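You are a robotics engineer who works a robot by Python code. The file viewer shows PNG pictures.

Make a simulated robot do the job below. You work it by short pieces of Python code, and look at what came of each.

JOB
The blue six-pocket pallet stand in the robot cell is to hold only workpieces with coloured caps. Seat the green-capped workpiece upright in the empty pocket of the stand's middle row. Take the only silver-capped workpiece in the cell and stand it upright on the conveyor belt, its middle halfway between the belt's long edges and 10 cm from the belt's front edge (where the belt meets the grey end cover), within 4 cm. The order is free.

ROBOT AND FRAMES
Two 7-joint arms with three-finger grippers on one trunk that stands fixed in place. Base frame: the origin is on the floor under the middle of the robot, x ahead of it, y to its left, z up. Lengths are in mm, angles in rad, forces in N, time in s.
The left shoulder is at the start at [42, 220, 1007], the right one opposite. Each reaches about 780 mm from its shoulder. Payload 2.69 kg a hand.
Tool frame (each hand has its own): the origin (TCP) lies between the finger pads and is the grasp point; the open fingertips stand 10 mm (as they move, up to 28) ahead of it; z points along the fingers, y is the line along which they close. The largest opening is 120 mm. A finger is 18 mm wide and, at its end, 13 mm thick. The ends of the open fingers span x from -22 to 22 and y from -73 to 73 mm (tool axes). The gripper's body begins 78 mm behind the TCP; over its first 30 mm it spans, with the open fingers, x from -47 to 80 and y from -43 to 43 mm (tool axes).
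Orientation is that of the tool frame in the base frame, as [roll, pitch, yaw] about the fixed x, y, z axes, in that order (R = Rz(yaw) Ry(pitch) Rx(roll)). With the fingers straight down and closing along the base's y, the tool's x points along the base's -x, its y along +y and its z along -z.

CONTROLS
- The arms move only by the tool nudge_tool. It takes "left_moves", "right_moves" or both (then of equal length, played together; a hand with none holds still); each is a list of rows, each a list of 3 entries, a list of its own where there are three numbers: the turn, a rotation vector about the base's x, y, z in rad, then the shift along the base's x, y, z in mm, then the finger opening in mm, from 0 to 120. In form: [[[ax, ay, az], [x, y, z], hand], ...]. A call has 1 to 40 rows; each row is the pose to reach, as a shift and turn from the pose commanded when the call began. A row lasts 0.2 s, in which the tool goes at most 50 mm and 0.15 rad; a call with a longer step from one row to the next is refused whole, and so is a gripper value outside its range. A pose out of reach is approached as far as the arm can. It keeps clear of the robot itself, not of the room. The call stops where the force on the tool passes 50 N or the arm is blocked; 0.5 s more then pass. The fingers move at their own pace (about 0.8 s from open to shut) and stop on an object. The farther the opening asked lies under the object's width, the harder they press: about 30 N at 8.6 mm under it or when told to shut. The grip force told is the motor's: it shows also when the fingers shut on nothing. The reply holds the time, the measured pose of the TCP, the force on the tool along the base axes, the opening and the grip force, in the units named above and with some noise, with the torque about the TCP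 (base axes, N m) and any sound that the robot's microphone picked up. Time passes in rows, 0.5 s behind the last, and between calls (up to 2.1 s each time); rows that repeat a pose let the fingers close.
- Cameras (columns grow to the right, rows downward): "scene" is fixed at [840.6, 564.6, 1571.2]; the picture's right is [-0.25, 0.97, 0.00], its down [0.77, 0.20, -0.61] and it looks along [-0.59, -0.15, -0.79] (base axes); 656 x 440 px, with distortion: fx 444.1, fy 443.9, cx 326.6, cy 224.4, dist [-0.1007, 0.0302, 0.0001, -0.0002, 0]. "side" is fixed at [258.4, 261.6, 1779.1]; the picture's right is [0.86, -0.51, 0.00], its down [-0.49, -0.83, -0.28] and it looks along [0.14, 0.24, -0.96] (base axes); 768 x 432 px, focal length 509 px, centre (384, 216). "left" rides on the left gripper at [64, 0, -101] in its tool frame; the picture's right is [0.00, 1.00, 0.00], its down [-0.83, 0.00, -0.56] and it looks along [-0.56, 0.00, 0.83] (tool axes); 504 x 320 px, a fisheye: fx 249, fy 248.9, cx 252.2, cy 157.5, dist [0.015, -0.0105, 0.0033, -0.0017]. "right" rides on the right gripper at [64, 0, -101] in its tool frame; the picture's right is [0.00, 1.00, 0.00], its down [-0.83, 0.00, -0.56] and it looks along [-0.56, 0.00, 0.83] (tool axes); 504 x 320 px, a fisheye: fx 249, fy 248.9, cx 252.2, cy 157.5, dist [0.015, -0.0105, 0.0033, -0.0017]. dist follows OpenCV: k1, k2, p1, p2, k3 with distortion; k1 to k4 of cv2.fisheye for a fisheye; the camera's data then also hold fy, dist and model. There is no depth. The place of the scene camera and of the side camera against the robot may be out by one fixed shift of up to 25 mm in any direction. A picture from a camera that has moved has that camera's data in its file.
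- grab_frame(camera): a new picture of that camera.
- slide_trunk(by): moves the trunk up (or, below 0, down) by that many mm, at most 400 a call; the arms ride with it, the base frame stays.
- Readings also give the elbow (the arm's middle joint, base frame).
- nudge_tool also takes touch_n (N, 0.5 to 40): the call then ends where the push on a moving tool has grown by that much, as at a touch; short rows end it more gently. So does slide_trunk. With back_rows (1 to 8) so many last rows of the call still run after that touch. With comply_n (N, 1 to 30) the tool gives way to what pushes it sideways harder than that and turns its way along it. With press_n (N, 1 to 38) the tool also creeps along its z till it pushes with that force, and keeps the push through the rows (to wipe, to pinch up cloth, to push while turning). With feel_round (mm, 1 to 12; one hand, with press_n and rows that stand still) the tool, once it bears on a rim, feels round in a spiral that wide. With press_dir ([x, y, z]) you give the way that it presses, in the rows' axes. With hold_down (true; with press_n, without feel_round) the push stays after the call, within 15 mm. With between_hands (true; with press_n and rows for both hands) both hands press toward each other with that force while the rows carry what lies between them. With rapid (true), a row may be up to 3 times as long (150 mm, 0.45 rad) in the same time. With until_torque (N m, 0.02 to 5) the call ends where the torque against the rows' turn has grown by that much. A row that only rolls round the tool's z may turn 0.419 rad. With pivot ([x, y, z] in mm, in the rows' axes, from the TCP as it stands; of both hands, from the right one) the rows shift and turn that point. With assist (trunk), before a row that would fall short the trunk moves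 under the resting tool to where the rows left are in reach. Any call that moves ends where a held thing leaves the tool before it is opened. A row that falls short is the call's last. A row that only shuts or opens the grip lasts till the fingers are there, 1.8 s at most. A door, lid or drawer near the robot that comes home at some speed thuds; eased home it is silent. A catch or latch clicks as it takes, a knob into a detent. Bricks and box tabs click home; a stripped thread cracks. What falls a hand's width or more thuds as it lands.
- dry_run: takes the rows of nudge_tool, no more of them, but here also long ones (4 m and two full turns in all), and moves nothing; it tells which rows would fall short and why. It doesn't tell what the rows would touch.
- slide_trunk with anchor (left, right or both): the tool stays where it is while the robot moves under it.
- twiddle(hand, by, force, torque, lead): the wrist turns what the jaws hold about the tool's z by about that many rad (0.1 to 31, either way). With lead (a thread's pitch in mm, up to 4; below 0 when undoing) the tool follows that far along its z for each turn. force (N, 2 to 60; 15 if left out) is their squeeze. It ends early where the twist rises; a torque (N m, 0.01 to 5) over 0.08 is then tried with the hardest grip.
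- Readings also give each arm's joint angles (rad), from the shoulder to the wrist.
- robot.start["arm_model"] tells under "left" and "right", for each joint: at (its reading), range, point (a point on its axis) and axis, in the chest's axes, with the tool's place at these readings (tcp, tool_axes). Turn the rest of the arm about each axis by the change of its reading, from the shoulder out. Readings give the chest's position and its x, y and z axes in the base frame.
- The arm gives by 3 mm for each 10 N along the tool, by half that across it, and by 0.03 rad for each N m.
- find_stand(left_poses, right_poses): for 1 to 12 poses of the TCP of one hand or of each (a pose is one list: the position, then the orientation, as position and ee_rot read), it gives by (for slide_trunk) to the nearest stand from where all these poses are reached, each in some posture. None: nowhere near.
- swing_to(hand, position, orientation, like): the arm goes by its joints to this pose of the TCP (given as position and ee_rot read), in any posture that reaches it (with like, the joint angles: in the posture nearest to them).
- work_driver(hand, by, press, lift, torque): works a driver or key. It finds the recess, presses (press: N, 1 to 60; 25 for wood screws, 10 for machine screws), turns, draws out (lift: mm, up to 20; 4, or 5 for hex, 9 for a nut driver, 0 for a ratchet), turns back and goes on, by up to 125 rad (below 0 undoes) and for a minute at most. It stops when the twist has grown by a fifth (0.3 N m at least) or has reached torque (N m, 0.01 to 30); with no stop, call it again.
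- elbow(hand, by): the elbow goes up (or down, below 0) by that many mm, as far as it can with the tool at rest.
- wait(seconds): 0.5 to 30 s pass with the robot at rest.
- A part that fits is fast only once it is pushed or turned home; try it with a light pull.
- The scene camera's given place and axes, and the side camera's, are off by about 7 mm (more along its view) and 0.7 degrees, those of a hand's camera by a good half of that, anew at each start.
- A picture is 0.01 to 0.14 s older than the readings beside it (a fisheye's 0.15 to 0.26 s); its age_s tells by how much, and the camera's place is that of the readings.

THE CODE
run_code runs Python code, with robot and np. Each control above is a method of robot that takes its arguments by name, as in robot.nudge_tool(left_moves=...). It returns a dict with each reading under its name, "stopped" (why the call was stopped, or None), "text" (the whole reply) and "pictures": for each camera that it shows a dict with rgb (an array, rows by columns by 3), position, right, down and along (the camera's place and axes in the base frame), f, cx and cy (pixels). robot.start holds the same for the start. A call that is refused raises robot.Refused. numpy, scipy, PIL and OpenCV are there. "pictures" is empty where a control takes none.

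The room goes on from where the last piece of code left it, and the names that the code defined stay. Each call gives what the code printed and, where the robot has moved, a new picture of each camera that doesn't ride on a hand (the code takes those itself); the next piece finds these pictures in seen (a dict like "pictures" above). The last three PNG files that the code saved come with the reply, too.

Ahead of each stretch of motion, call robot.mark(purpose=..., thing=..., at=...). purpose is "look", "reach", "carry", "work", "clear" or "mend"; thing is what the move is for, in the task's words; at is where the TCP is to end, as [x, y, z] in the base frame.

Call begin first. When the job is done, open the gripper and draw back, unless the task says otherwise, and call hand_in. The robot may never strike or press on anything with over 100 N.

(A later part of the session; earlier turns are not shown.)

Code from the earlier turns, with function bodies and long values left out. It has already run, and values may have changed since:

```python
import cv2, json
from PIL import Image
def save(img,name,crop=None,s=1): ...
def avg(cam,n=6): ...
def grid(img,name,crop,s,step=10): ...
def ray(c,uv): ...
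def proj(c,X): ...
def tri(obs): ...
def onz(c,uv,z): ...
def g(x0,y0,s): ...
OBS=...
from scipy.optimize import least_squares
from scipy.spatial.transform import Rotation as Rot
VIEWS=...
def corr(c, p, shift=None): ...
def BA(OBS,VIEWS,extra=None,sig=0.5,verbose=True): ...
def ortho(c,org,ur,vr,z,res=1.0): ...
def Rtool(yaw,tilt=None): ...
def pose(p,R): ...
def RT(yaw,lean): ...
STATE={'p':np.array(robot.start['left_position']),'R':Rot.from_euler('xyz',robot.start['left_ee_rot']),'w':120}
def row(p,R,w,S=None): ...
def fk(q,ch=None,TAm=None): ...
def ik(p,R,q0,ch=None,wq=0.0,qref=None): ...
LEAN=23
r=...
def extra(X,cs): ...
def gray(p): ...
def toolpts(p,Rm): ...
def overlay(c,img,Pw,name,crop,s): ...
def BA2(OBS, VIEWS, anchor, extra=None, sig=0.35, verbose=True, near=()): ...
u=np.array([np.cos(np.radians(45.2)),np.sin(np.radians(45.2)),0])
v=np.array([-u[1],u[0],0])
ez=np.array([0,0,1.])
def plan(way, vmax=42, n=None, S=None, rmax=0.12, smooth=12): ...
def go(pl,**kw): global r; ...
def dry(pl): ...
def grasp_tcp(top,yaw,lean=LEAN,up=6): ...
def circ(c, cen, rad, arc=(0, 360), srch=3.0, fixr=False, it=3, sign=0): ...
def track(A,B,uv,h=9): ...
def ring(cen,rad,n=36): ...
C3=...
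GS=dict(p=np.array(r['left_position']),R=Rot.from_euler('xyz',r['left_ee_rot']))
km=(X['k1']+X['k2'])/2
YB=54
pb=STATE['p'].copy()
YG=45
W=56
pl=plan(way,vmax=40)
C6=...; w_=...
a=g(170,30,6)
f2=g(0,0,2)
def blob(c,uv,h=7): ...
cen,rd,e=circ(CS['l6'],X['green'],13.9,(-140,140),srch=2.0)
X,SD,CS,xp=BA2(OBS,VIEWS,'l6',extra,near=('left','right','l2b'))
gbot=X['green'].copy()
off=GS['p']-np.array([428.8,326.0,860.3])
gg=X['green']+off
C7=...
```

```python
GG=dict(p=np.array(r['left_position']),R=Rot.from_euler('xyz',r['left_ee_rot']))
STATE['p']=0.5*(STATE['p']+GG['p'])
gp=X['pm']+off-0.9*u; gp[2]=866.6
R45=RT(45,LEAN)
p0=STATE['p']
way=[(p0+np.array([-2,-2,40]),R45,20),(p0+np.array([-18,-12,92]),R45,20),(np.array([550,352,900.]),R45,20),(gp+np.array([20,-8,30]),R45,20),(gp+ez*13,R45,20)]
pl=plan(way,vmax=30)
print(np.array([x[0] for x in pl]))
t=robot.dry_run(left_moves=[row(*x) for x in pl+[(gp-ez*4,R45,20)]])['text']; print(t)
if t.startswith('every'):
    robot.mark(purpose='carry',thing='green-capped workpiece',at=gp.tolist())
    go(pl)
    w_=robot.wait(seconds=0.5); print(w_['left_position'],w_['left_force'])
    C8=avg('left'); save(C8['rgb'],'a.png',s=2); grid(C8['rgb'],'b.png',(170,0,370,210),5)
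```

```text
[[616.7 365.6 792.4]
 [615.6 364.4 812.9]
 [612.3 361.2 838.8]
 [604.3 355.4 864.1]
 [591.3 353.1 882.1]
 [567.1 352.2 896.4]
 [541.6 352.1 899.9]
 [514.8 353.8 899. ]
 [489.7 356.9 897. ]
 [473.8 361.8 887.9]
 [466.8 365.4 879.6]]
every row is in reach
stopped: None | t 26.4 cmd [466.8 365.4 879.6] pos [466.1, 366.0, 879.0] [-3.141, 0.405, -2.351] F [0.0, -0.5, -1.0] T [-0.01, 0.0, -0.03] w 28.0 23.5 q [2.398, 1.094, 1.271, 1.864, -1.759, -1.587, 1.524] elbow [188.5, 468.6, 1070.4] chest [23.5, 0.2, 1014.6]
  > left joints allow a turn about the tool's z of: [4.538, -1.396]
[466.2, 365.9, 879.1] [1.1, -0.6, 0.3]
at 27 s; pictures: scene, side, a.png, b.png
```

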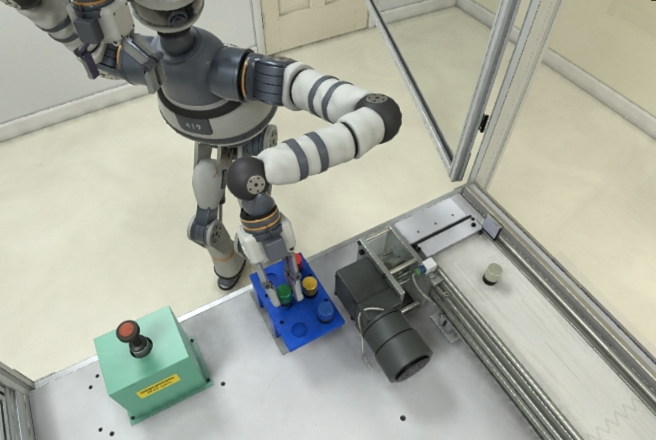

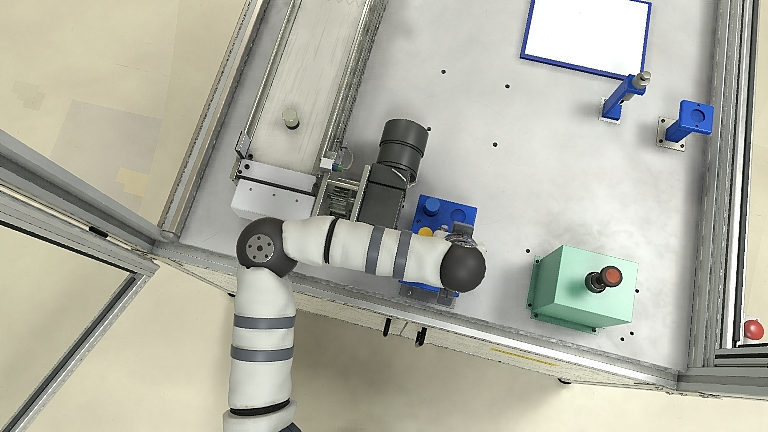

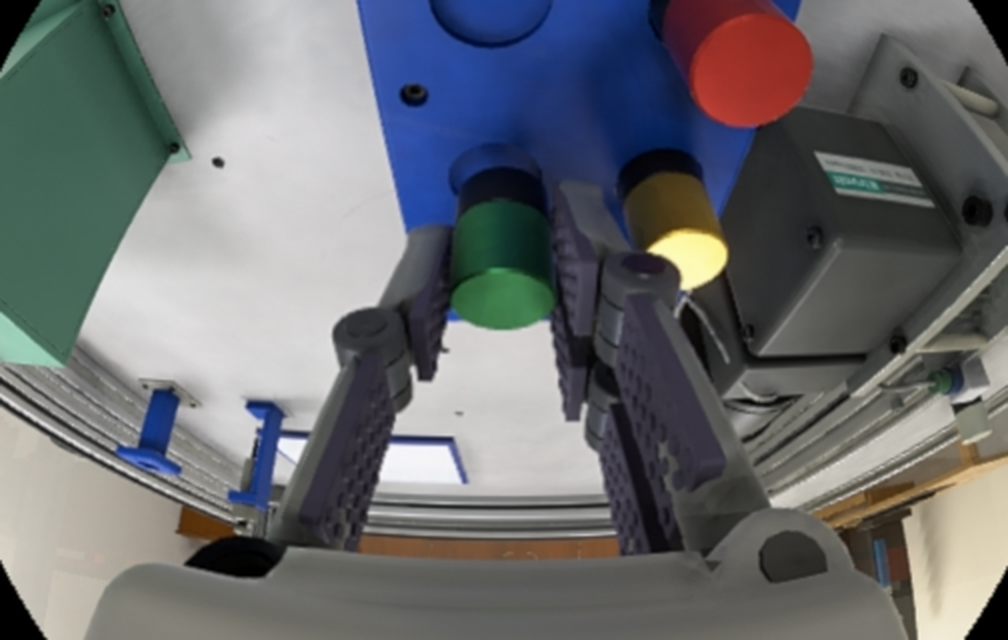

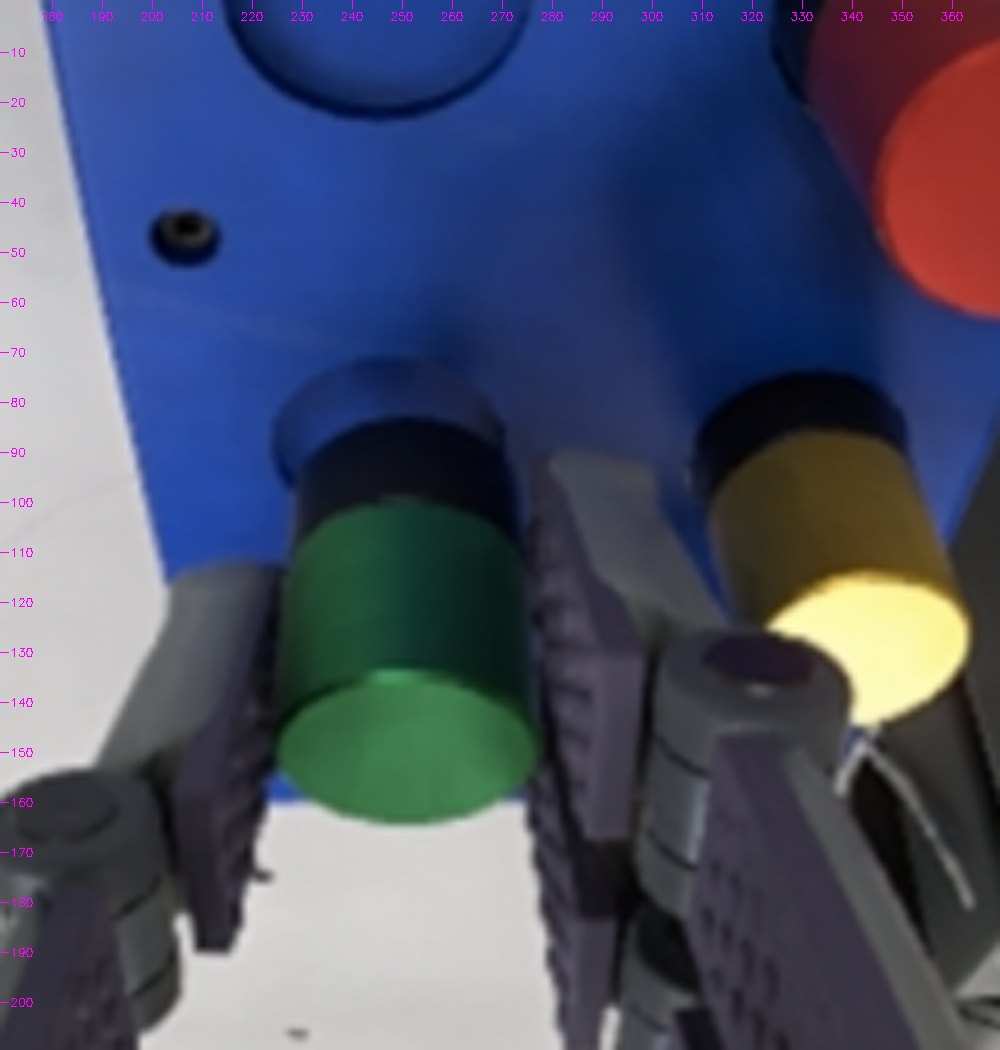

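```python
np.set_printoptions(precision=2,suppress=True)
c8=corr(C8,xp[12:18]); c7=corr(C7,xp[12:18]); c3c=corr(C3,xp[12:18])
def tocam(c,Pw): return np.stack([c['right'],c['down'],c['along']])@(Pw-c['position'])
def fromcam(c,pc): return c['position']+np.stack([c['right'],c['down'],c['along']],1)@pc
b7,_,e=circ(c7,[X['green'][0],X['green'][1],X['t1'][2]],13.9,(115,245),srch=2.5,fixr=True); print('base on table',b7,e)
t7,rd,e=circ(c7,X['green'],14,(-70,70),srch=2.5,fixr=True); print('top on table',t7,e)
b8=fromcam(c8,tocam(c7,b7)); t8=fromcam(c8,tocam(c7,t7)); print('base now',b8,'top now',t8)
print('base refit',circ(c8,b8,13.9,(125,235),srch=1.5,fixr=True))
pk,rd,e=circ(c8,X['pm'],15.2,(100,290),srch=2.2); print('pocket',pk,rd,e)
pk2,rd,e=circ(c8,pk,15.2,(100,290),srch=1.5,fixr=True); print('pocket fixr',pk2,e)
sb=X['silver'].copy(); sb[2]=X['pm'][2]
pn,rd,e=circ(c8,sb,15.2,(-65,65),srch=2.2,sign=1,fixr=True); print('near pocket',pn,rd,e,'shift',pn-sb)
h1,rd,e=circ(c8,X['h1'],4,(0,360),srch=2.0,sign=1); print('h1',h1,rd,h1-X['h1'])
ye,rd,e=circ(c8,X['yellow'],14,(20,250),srch=2.2); print('yellow',ye,rd,ye-X['yellow'])
re_,rd,e=circ(c8,X['red'],14,(0,360),srch=2.2); print('red',re_,rd,re_-X['red'])
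d=pk2-b8; print('offset u,v,z',d@u,d@v,d[2])
# reference: silver seated
p3,rd,e=circ(c3c,sb,15.2,(110,280),srch=2.0,fixr=True); t3,_,_=circ(c3c,X['silver'],13.6,(-70,70),srch=2.5,fixr=True); print('silver ref pocket',p3,'top',t3)
bb=b8.copy(); bb[2]=X['pm'][2]
overlay(c8,C8['rgb'],np.vstack([ring(pk2,15.2),ring(b8,13.9)]),'a.png',(210,55,290,125),12)
```

```text
base on table [623.14 370.47 738.27] 0.0792546836539405
top on table [624.08 371.47 775.73] 0.09269874176918683
base now [472.56 372.05 835.53] top now [473.44 373.06 873.  ]
base refit (array([472.41, 372.08, 835.53]), 13.9, 0.0849280040901336)
pocket [473.75 369.71 826.49] 15.119673396812445 0.033697326115245146
pocket fixr [473.82 369.79 826.49] 0.07526107213065078
near pocket [429.76 325.56 826.49] 15.2 0.005326907636280964 shift [ 0.95 -0.51  0.  ]
h1 [466.13 330.73 826.58] 3.887598763551551 [ 1.54 -0.2   0.  ]
yellow [435.68 408.83 860.34] 13.69156388951892 [1.58 0.69 0.  ]
red [391.33 363.75 860.4 ] 13.979755822617856 [ 1.16 -0.74  0.  ]
offset u,v,z -0.7169225467645407 -2.4853815386159983 -9.042824236904494
silver ref pocket [428.86 325.45 826.49] top [428.29 325.07 860.32]
at 27 s; pictures: a.png
```

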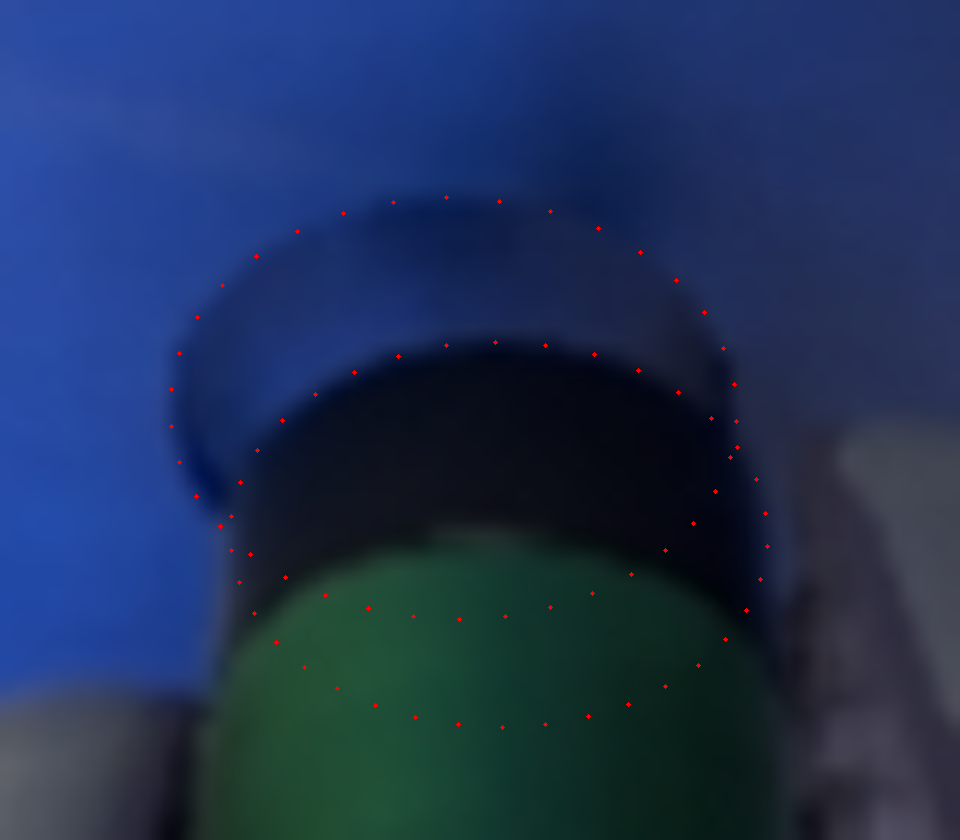

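```python
p1=STATE['p']+(d@u)*u+(d@v)*v-6*ez
robot.mark(purpose='carry',thing='green-capped workpiece',at=[p1[0],p1[1],866.5])
go([(STATE['p']+0.7*(p1-STATE['p']),R45,20),(p1,R45,20)])
w_=robot.wait(seconds=0.5); print(w_['left_position'],w_['left_force'])
C9=avg('left'); c9=corr(C9,xp[12:18])
b9=fromcam(c9,tocam(c7,b7)); print('base',b9)
pk9,rd,e=circ(c9,pk2,15.2,(110,260),srch=1.3,fixr=True); print('pocket',pk9,e)
h9,rd,e=circ(c9,h1,3.9,(0,360),srch=2.0,sign=1); print('h1',h9,h9-h1)
y9,rd,e=circ(c9,ye,13.7,(20,250),srch=2.2,fixr=True); print('yellow',y9,y9-ye)
d9=pk2+(h9-h1)-b9; print('offset via h1',d9@u,d9@v,d9[2]); d9b=pk9-b9; print('offset via rim',d9b@u,d9b@v)
im=np.clip(C9['rgb'].astype(float)*2.2,0,255).astype(np.uint8)
overlay(c9,im,np.vstack([ring(pk2+(h9-h1),15.2),ring(b9,13.9)]),'a.png',(210,55,290,125),12)
```

```text
stopped: None | t 27.7 cmd [468.1 363.1 873.6] pos [467.5, 363.9, 872.4] [3.14, 0.403, -2.351] F [0.8, 0.0, 0.2] T [0.02, -0.01, -0.06] w 28.0 23.7 q [2.386, 1.086, 1.264, 1.862, -1.766, -1.573, 1.534] elbow [187.3, 464.2, 1066.3] chest [23.4, 0.2, 1014.6]
  > left joints allow a turn about the tool's z of: [4.538, -1.396]
[467.6, 364.0, 872.2] [0.8, -0.9, -0.2]
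base [473.72 370.15 829.91]
pocket [473.62 370.47 826.49] 0.05924944543340313
h1 [466.03 331.29 826.58] [-0.1   0.56  0.  ]
yellow [435.36 410.48 860.34] [-0.32  1.66  0.  ]
offset via h1 0.13596902774285005 0.1429508769259097 -3.4202672804890426
offset via rim 0.15721217401952367 0.29455983823403287
at 28 s; pictures: scene, side, a.png
```

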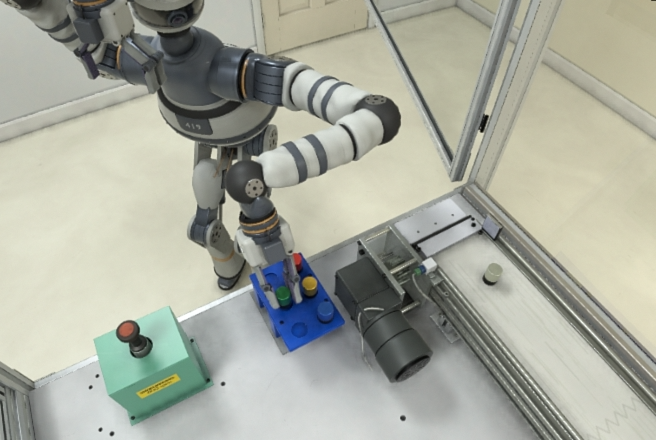

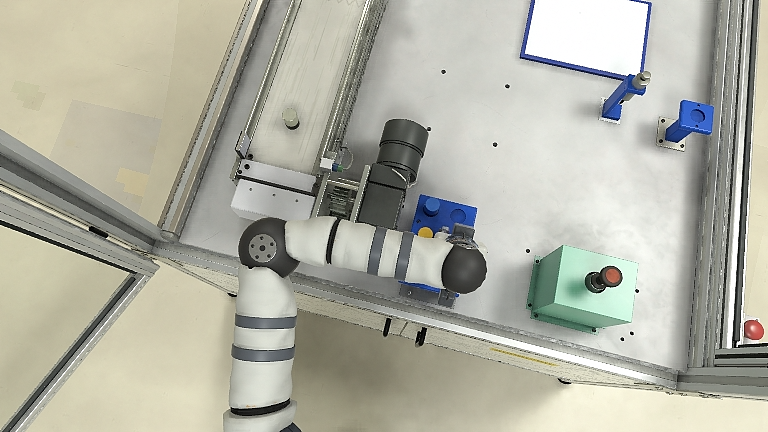

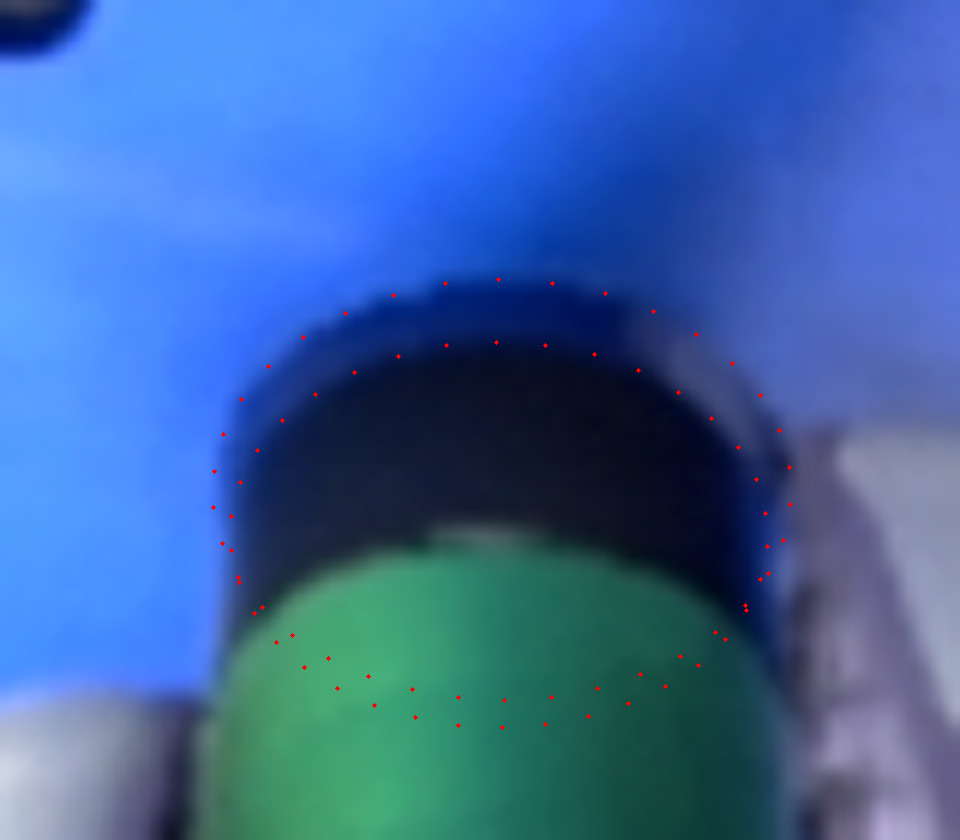

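```python
p0=STATE['p'].copy()
go([(p0-ez*z+0.15*(u+v),R45,20) for z in (2,4,5.5,7,8.5,10,11.5)],touch_n=4)
w_=robot.wait(seconds=0.5); print(w_['left_position'],w_['left_force'])
C10=avg('left'); c10=corr(C10,xp[12:18])
b10=fromcam(c10,tocam(c7,b7)); print('base',b10)
print('top',circ(c10,fromcam(c10,tocam(c7,t7)),14,(-70,70),srch=2.5,fixr=True),fromcam(c10,tocam(c7,t7)))
print('h1',circ(c10,h9,3.9,(0,360),srch=2.0,sign=1))
br=lambda C:cv2.resize(np.clip(C['rgb'][60:180,200:370].astype(float)*1.6,0,255).astype(np.uint8),None,fx=5,fy=5,interpolation=cv2.INTER_CUBIC)
Image.fromarray(np.vstack([br(C10),br(C3)])).save('a.png')
```

```text
stopped: stopped in row 5 (left hand): the force on the tool changed by as much as was asked; the commanded pose now lies on the row's line, as far along as the tool got | t 29.6 cmd [468.1 363.3 862.1] pos [468.0, 363.6, 868.8] [-3.141, 0.403, -2.351] F [0.3, 0.4, 0.5] T [0.03, -0.01, -0.01] w 28.0 23.5 q [2.381, 1.086, 1.255, 1.866, -1.772, -1.562, 1.539] elbow [191.0, 464.9, 1061.3] chest [23.4, 0.2, 1014.6]
  > left joints allow a turn about the tool's z of: [4.538, -1.396]
  > stopped in row 5 (left hand): the force on the tool changed by as much as was asked; the commanded pose now lies on the row's line, as far along as the tool got
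[468.0, 363.5, 868.8] [-1.4, 0.4, -0.1]
base [474.48 369.6  824.78]
top (array([475.4 , 370.76, 862.25]), 14, 0.09150203593133277) [475.42 370.53 862.25]
h1 (array([465.87, 330.53, 826.58]), np.float64(3.8911216115547336), 0.10672367326976567)
at 30 s; pictures: scene, side, a.png
```

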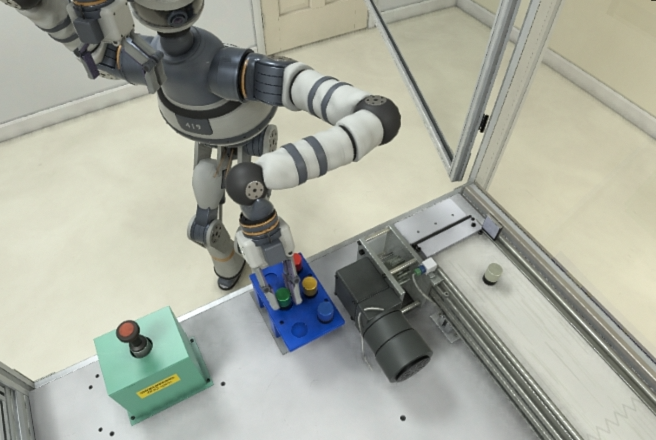

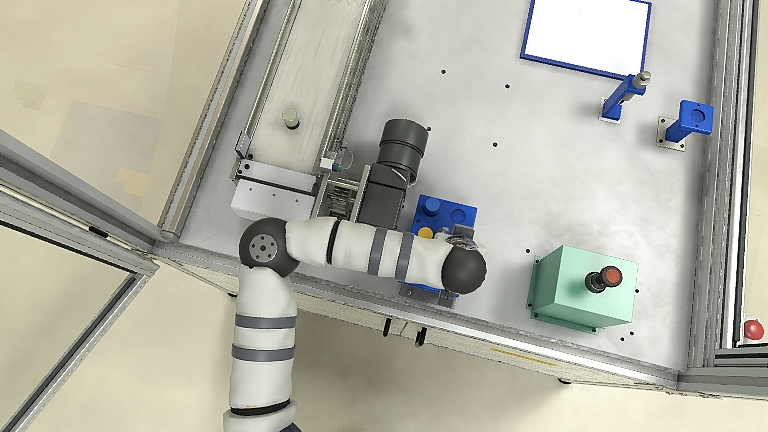

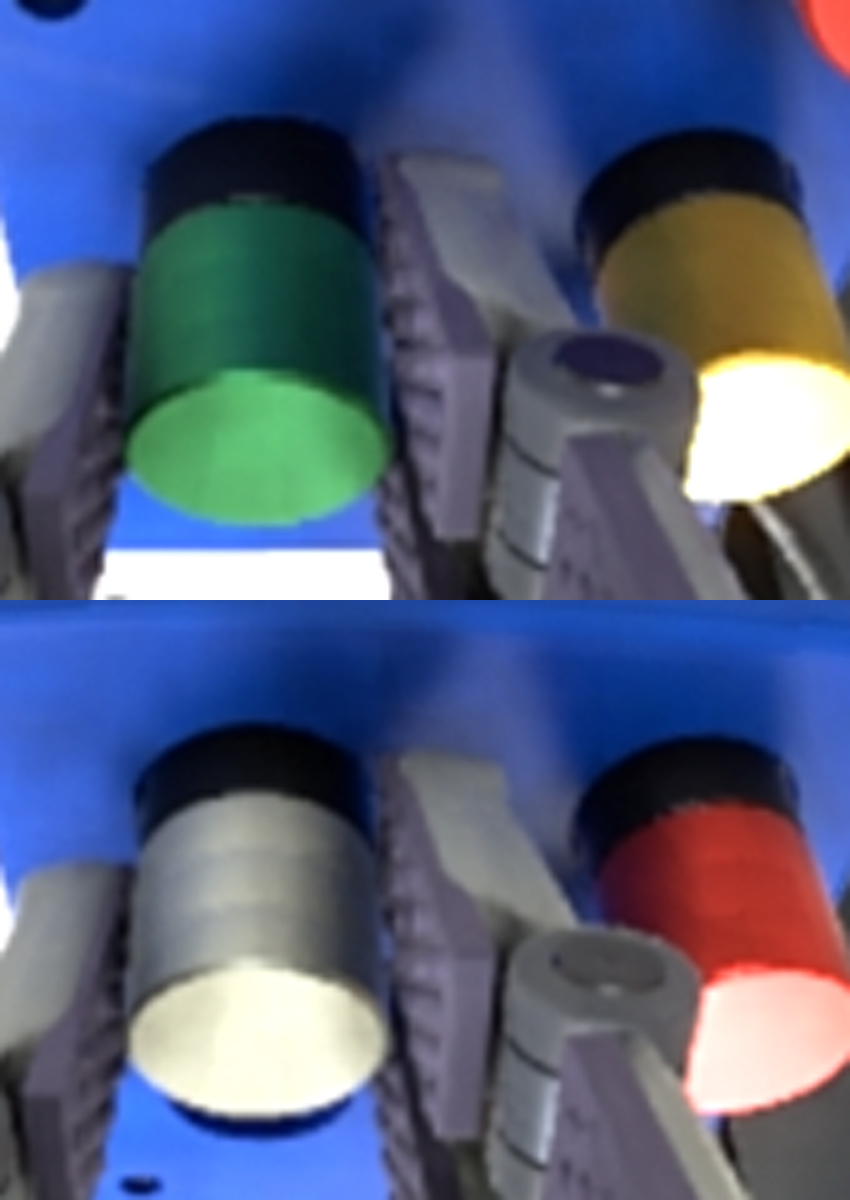

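```python
def pnp(C,init,pts,verbose=True):
    # pts: list of (X, uv)
    def f(p): 
        cc=corr(init,p); return np.concatenate([(proj(cc,np.array([a for a,b in pts]))-np.array([b for a,b in pts])).ravel()/0.3,p[:3]/0.01,p[3:]/3])
    s=least_squares(f,np.zeros(6),x_scale=[.002]*3+[1]*3,loss='soft_l1',f_scale=2)
    if verbose: print('pnp',np.degrees(s.x[:3]),s.x[3:],'rms',np.sqrt(np.mean((s.fun[:-6]*0.3)**2)).round(2))
    return corr(init,s.x)
def feats(C,cc,names):
    out=[]
    for k in names:
        if k in('red','yellow'):
            cen,rd,e=circ(cc,X[k],13.8,(0,360) if k=='red' and C is not C3 else (30,200),srch=2.5,fixr=True); out.append((X[k],proj(cc,cen)[0]))
        elif k=='h1':
            cen,rd,e=circ(cc,X[k],3.9,(0,360),srch=2.4,sign=1); out.append((X[k],proj(cc,cen)[0]))
        else:
            q=proj(cc,X[k])[0]; q=blob(C,q,5); q=blob(C,q,5); out.append((X[k],np.array(q)))
    return out
for nm,C,cc in (('C8',C8,c8),('C9',C9,c9),('C10',C10,c10)):
    pts=feats(C,cc,['red','yellow','h1','t1','t3','gs','gs2'] if nm!='C10' else ['red','yellow','t1','t3','gs'])
    cp=pnp(C,cc,pts)
    print(nm,'base',fromcam(cp,tocam(c7,b7)),'top',fromcam(cp,tocam(c7,t7)),'cam',cp['position'],[ (proj(cp,a)[0]-b).round(1).tolist() for a,b in pts])
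pts=feats(C7,c7,['t1','t2','t3','t4']) if False else None
S10=avg('scene',10)
grid(S10['rgb'],'a.png',(255,250,345,335),12)
gam=lambda C:cv2.resize((255*(C['rgb'][70:120,215:285].astype(float)/255)**0.45).astype(np.uint8),None,fx=10,fy=10,interpolation=cv2.INTER_CUBIC)
C10x=avg('left',16)
Image.fromarray(np.vstack([np.hstack([gam(C10x),gam(C3)]),np.hstack([gam(C9),gam(C7)])])).save('b.png')
```

```text
pnp [-0.05  0.03  0.08] [ 1.26 -0.82  0.14] rms 0.44
C8 base [471.42 372.87 834.86] top [472.32 373.83 872.33] cam [393.97 297.12 947.24] [[0.4, 0.7], [-0.1, -0.8], [-0.7, -0.4], [-0.4, -0.1], [0.0, 0.0], [0.2, 0.7], [0.6, 0.0]]
pnp [-0.02 -0.02  0.08] [ 0.58 -1.39  0.68] rms 0.38
C9 base [473.21 370.46 828.41] top [474.14 371.43 865.87] cam [395.85 294.74 940.87] [[0.2, 0.4], [-0.1, -0.6], [-0.3, -0.2], [-0.4, 0.1], [0.2, 0.0], [0.2, 0.9], [0.3, -0.5]]
pnp [ 0.04 -0.31 -0.25] [ 2.68 -0.51  0.98] rms 0.26
C10 base [473.6  371.14 823.76] top [474.39 372.26 861.22] cam [395.69 296.04 936.26] [[0.2, 0.1], [-0.3, -0.2], [-0.3, -0.3], [0.1, 0.1], [0.3, 0.3]]
at 30 s; pictures: a.png, b.png
```

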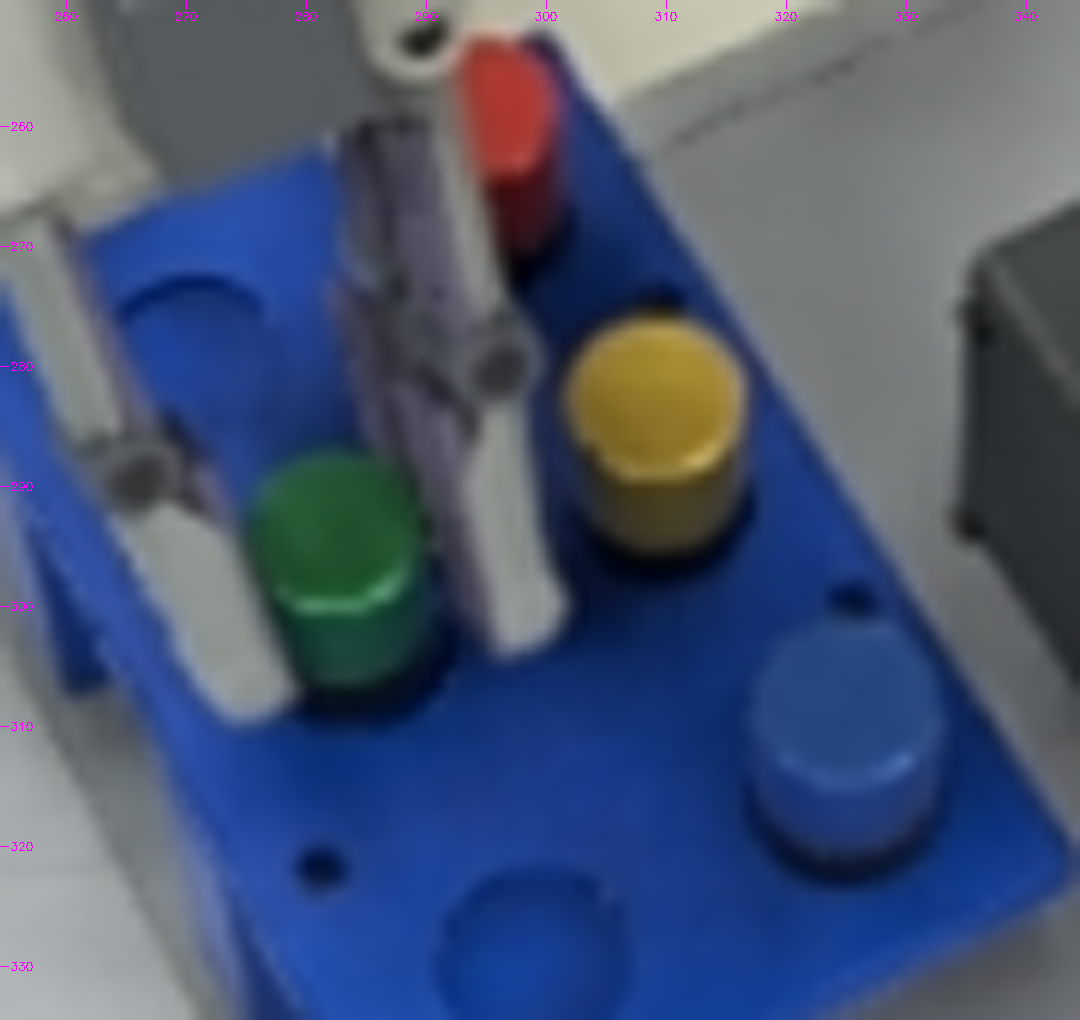

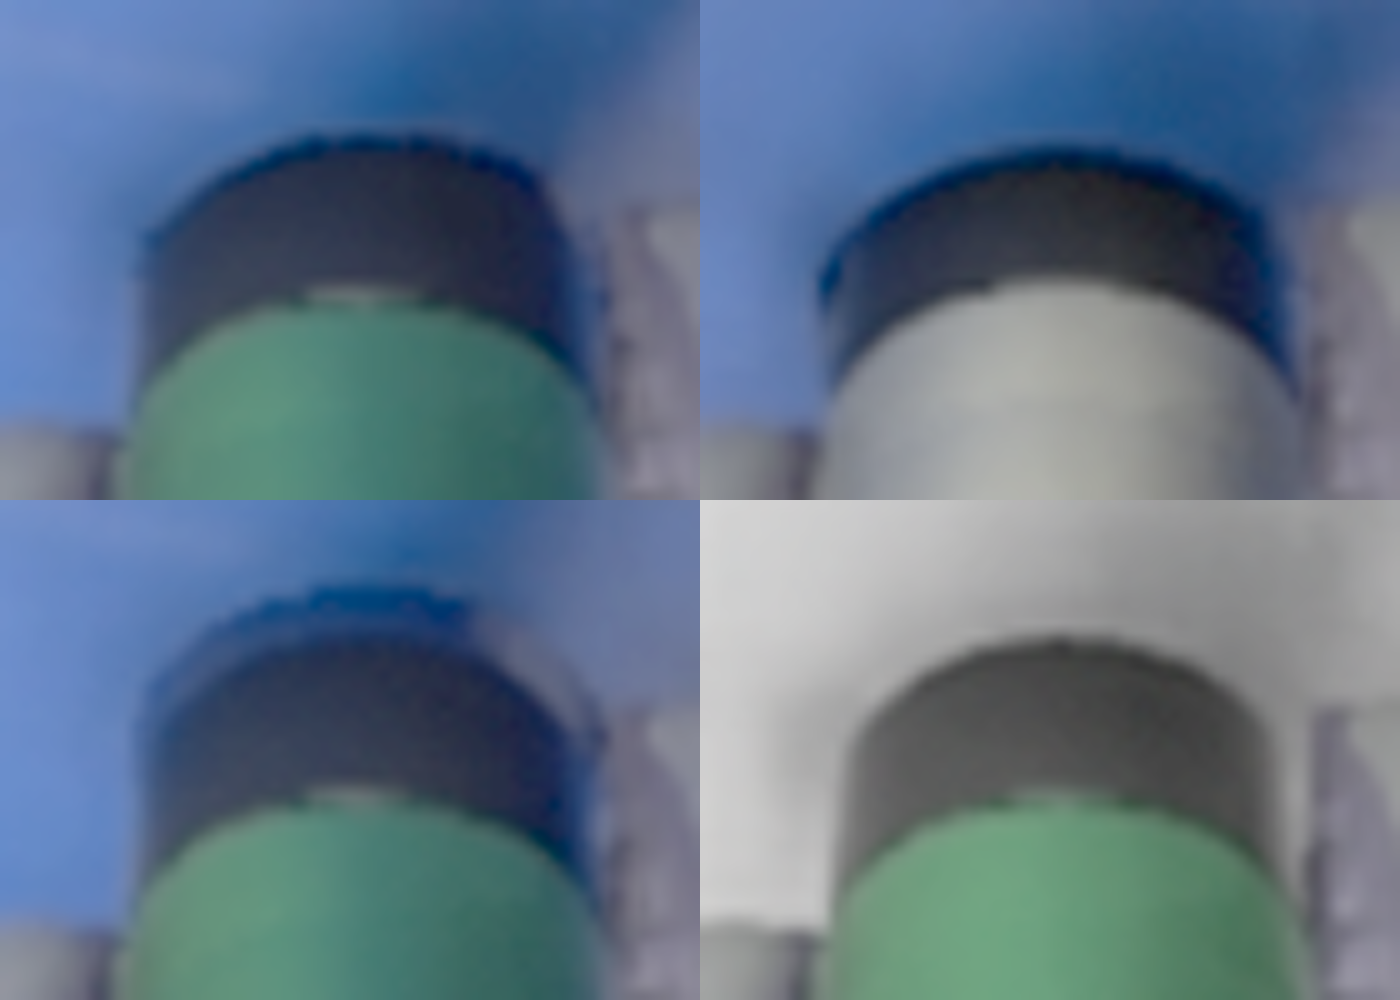

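```python
sc=dict(CS['scene']); sc['rgb']=S10['rgb']
sc0=CS['scene']
cp10=cp
ye_s,_,e=circ(sc,X['yellow'],14,(0,360),srch=2.5,fixr=True); print('yellow',ye_s-X['yellow'],e)
bl_s,_,e=circ(sc,X['blue'],14,(0,360),srch=2.5,fixr=True); print('blue',bl_s-X['blue'],e)
si_s,_,e=circ(sc0,X['silver'],14,(0,360),srch=2.5,fixr=True); print('silver (start)',si_s-X['silver'],e)
gt=X['pm'].copy(); gt[2]=860.3
for arc in ((0,360),(90,270),(-80,80)):
    g_s,rd,e=circ(sc,gt,14,arc,srch=3,fixr=True); print('green',arc,g_s-gt,(g_s-gt)@u,(g_s-gt)@v,e)
    y_s,rd,e=circ(sc,X['yellow'],14,arc,srch=3,fixr=True); print('  yellow',arc,(y_s-X['yellow'])@u,(y_s-X['yellow'])@v,e)
g_s,rd,e=circ(sc,gt,14,(0,360),srch=3,fixr=True)
g_h,rd,e=circ(cp10,gt,14,(-70,70),srch=3.5,fixr=True); print('hand',(g_h-gt)@u,(g_h-gt)@v)
Xg,er=tri([(sc,proj(sc,g_s)[0]),(cp10,proj(cp10,g_h)[0])]); print('tri',Xg,er,(Xg-gt)@u,(Xg-gt)@v)
# side-by-side: green and yellow, each rectified about its own pocket
def rect(c,cen):
    q=proj(c,cen)[0]; M=np.array([[1/22,0,q[0]-11],[0,1/22,q[1]-19]],np.float32)
    im=cv2.warpAffine(c['rgb'],M,(22*22,22*30),flags=cv2.INTER_CUBIC|cv2.WARP_INVERSE_MAP)
    im=(255*(im/255.)**0.6).astype(np.uint8).copy()
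    top=cen.copy(); top[2]=860.3
    for p in proj(c,np.vstack([ring(top,14,24),ring(cen,15.2,24)])): cv2.circle(im,(int((p[0]-q[0]+11)*22),int((p[1]-q[1]+19)*22)),2,(255,0,0),-1)
    return im
yb=X['yellow'].copy(); yb[2]=826.5
Image.fromarray(np.hstack([rect(sc,X['pm']),rect(sc,yb),rect(sc0,sb)])).save('a.png')
```

```text
yellow [-0.04  0.24  0.  ] 0.22707696268084177
blue [0.67 0.65 0.  ] 0.25636533107029347
silver (start) [-0.02 -0.12  0.  ] 0.1326544253903717
green (0, 360) [-1.22 -2.57  0.  ] -2.681056125402944 -0.9430450896254313 0.27732764586574943
  yellow (0, 360) 0.14073769348088838 0.19596283200217932 0.22707696267675023
green (90, 270) [-1.47 -2.71  0.  ] -2.9595239256502968 -0.8616825467335502 0.20439150918140303
  yellow (90, 270) -0.1476677054237341 0.2029363639312024 0.10345673330371892
green (-80, 80) [-1.38 -1.82  0.  ] -2.265029166870233 -0.3058873301223578 0.20988413531741368
  yellow (-80, 80) 0.7562259897018645 -0.2777802870911195 0.11685349804617377
hand 4.954744742008942 0.09246037423619327
tri [472.16 368.85 863.98] [0.9, 0.9] -0.691925711518257 -0.6971887137981188
at 30 s; pictures: a.png
```

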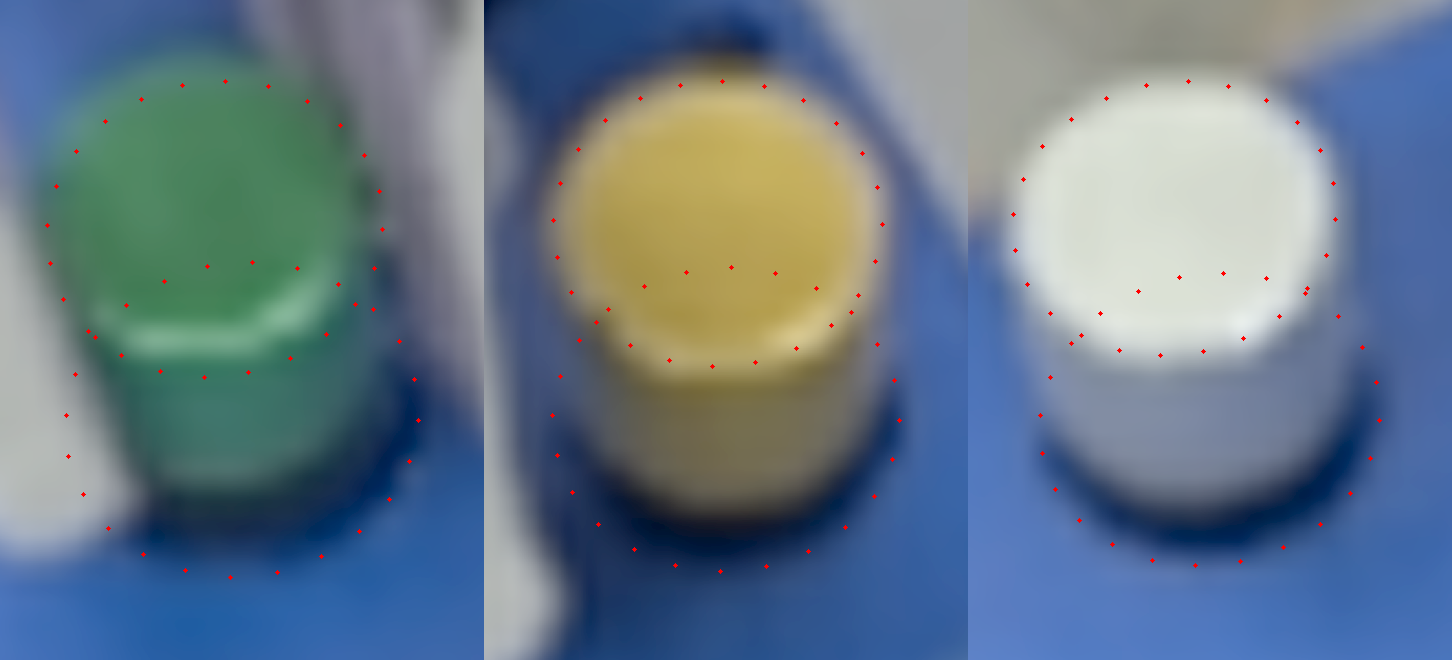

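```python
robot.mark(purpose='carry',thing='green-capped workpiece',at=[468.8,364.7,865.0])
p0=STATE['p'].copy(); sh=1.35*u+0.25*v
go([(p0+sh*0.7+0.2*ez,R45,20),(p0+sh+0.2*ez,R45,20)]+[(p0+sh-ez*z,R45,20) for z in (0.5,1.5,2.5,3.5,4.5,5.5,6.5,7.5,8.5)],touch_n=4)
w_=robot.wait(seconds=0.5); print(w_['left_position'],w_['left_force'])
C11=avg('left',10); c11=corr(C11,xp[12:18]); print('cam moved',c11['position']-c10['position'])
S11=avg('scene',10); sc2=dict(sc); sc2['rgb']=S11['rgb']
g_s,rd,e=circ(sc2,gt,14,(0,360),srch=3,fixr=True); print((g_s-gt)@u,(g_s-gt)@v)
Image.fromarray(np.hstack([rect(sc2,X['pm']),rect(sc2,yb),rect(sc,X['pm'])])).save('a.png')
Image.fromarray(np.vstack([np.hstack([gam(C11),gam(C3)]),np.hstack([gam(C10x),gam(C7)])])).save('b.png')
```

```text
stopped: stopped in row 10 (left hand): the force on the tool changed by as much as was asked; the commanded pose now lies on the row's line, as far along as the tool got | t 32.6 cmd [468.8 364.7 860.3] pos [466.5, 364.6, 864.1] [3.14, 0.403, -2.351] F [0.4, -0.5, 0.0] T [0.01, -0.01, -0.01] w 28.0 23.6 q [2.375, 1.087, 1.248, 1.866, -1.778, -1.552, 1.541] elbow [191.4, 465.1, 1066.4] chest [23.4, 0.2, 1014.5]
  > left joints allow a turn about the tool's z of: [4.538, -1.396]
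  > stopped in row 10 (left hand): the force on the tool changed by as much as was asked; the commanded pose now lies on the row's line, as far along as the tool got
[466.6, 364.6, 864.1] [-0.6, -0.2, -0.3]
cam moved [ 0.5  1.4 -2.6]
0.7110061825323437 -1.3971668186596902
at 33 s; pictures: scene, side, a.png, b.png
```

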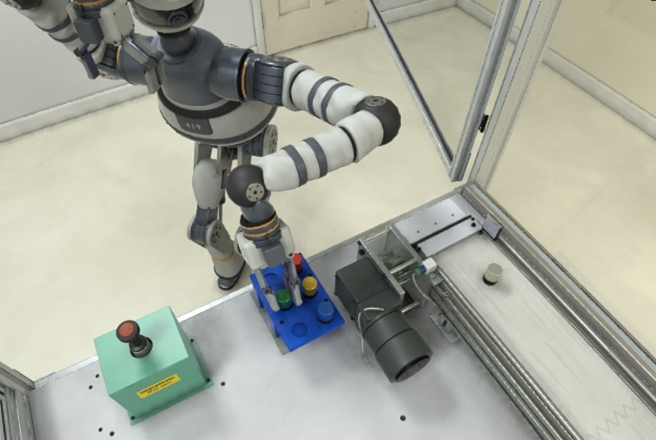

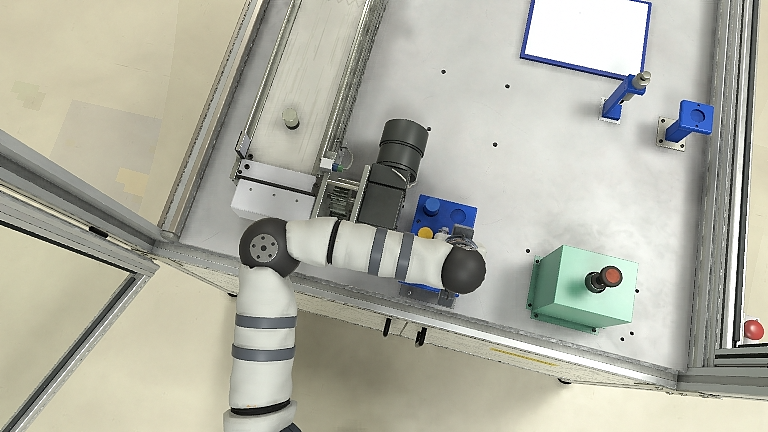

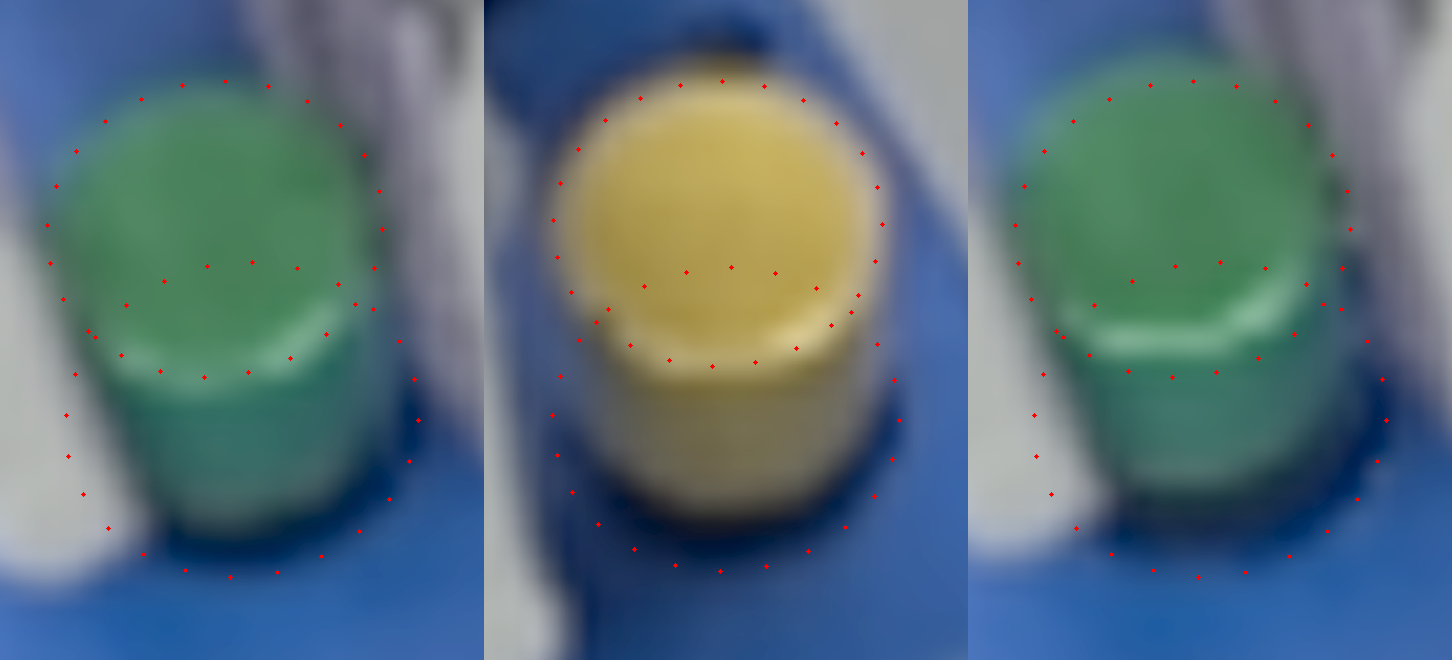

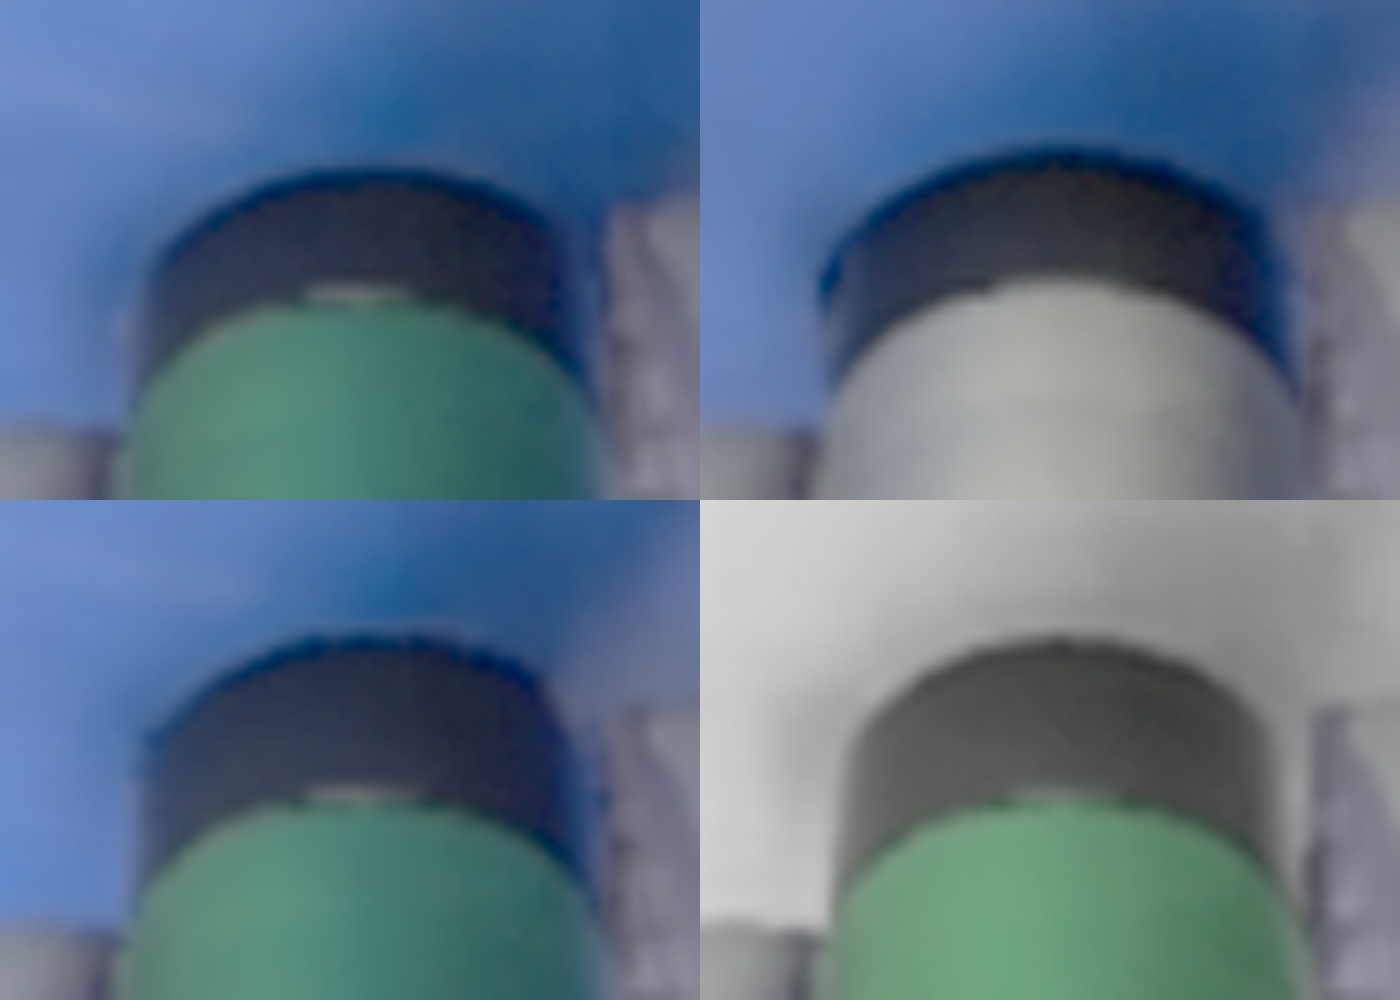

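```python
p0=STATE['p'].copy()
end=np.array([420.,318.,985.])
pl=plan([(p0+ez*30-u*5,R45,41),(p0+ez*58-u*16,R45,41),(end,R45,120)],vmax=28)
t=robot.dry_run(left_moves=[row(*x) for x in pl])['text']; print(t); print([(x[0].round(0).tolist(),x[2]) for x in pl])
if t.startswith('every'):
    robot.mark(purpose='clear',thing='green-capped workpiece',at=end.tolist())
    go([(p0,R45,41)])
    if r['left_grip_width']>38:
        go(pl)
        w_=robot.wait(seconds=0.5)
        C12=avg('left'); S12=avg('scene',10); D12=avg('side',10)
        grid(C12['rgb'],'a.png',(170,0,350,160),6)
        sc3=dict(sc); sc3['rgb']=S12['rgb']
        Image.fromarray(np.hstack([rect(sc3,X['pm']),rect(sc3,yb),rect(sc0,sb)])).save('b.png')
        sd3=dict(CS['side']); sd3['rgb']=D12['rgb']
        Image.fromarray(np.hstack([ortho(cc,km,(-30,170),(-110,110),848,0.4) for cc in (sc3,sd3)])).save('c.png')
```

```text
every row is in reach
[([466.0, 364.0, 873.0], 41), ([464.0, 362.0, 890.0], 41), ([459.0, 357.0, 911.0], 41), ([452.0, 350.0, 931.0], 120), ([444.0, 342.0, 949.0], 120), ([434.0, 332.0, 966.0], 120), ([425.0, 323.0, 979.0], 120), ([420.0, 318.0, 985.0], 120)]
stopped: None | t 34.1 cmd [466.5 364.6 864.1] pos [466.6, 364.6, 864.1] [3.14, 0.403, -2.351] F [0.2, 0.4, -0.4] T [0.03, -0.02, -0.07] w 41.2 0.1 q [2.375, 1.087, 1.248, 1.866, -1.778, -1.552, 1.541] elbow [191.4, 465.1, 1066.4] chest [23.5, 0.2, 1014.6]
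  > left joints allow a turn about the tool's z of: [4.538, -1.396]
stopped: None | t 36.2 cmd [420. 318. 985.] pos [421.9, 317.7, 986.2] [-3.141, 0.402, -2.354] F [0.1, 0.0, 0.2] T [0.0, -0.02, -0.01] w 119.6 0.0 q [2.632, 1.002, 1.381, 1.916, -1.515, -1.843, 1.618] elbow [187.7, 447.5, 1115.0] chest [24.2, -0.6, 1013.7]
  > left joints allow a turn about the tool's z of: [4.538, -1.396]
at 37 s; pictures: scene, side, a.png, b.png, c.png
```

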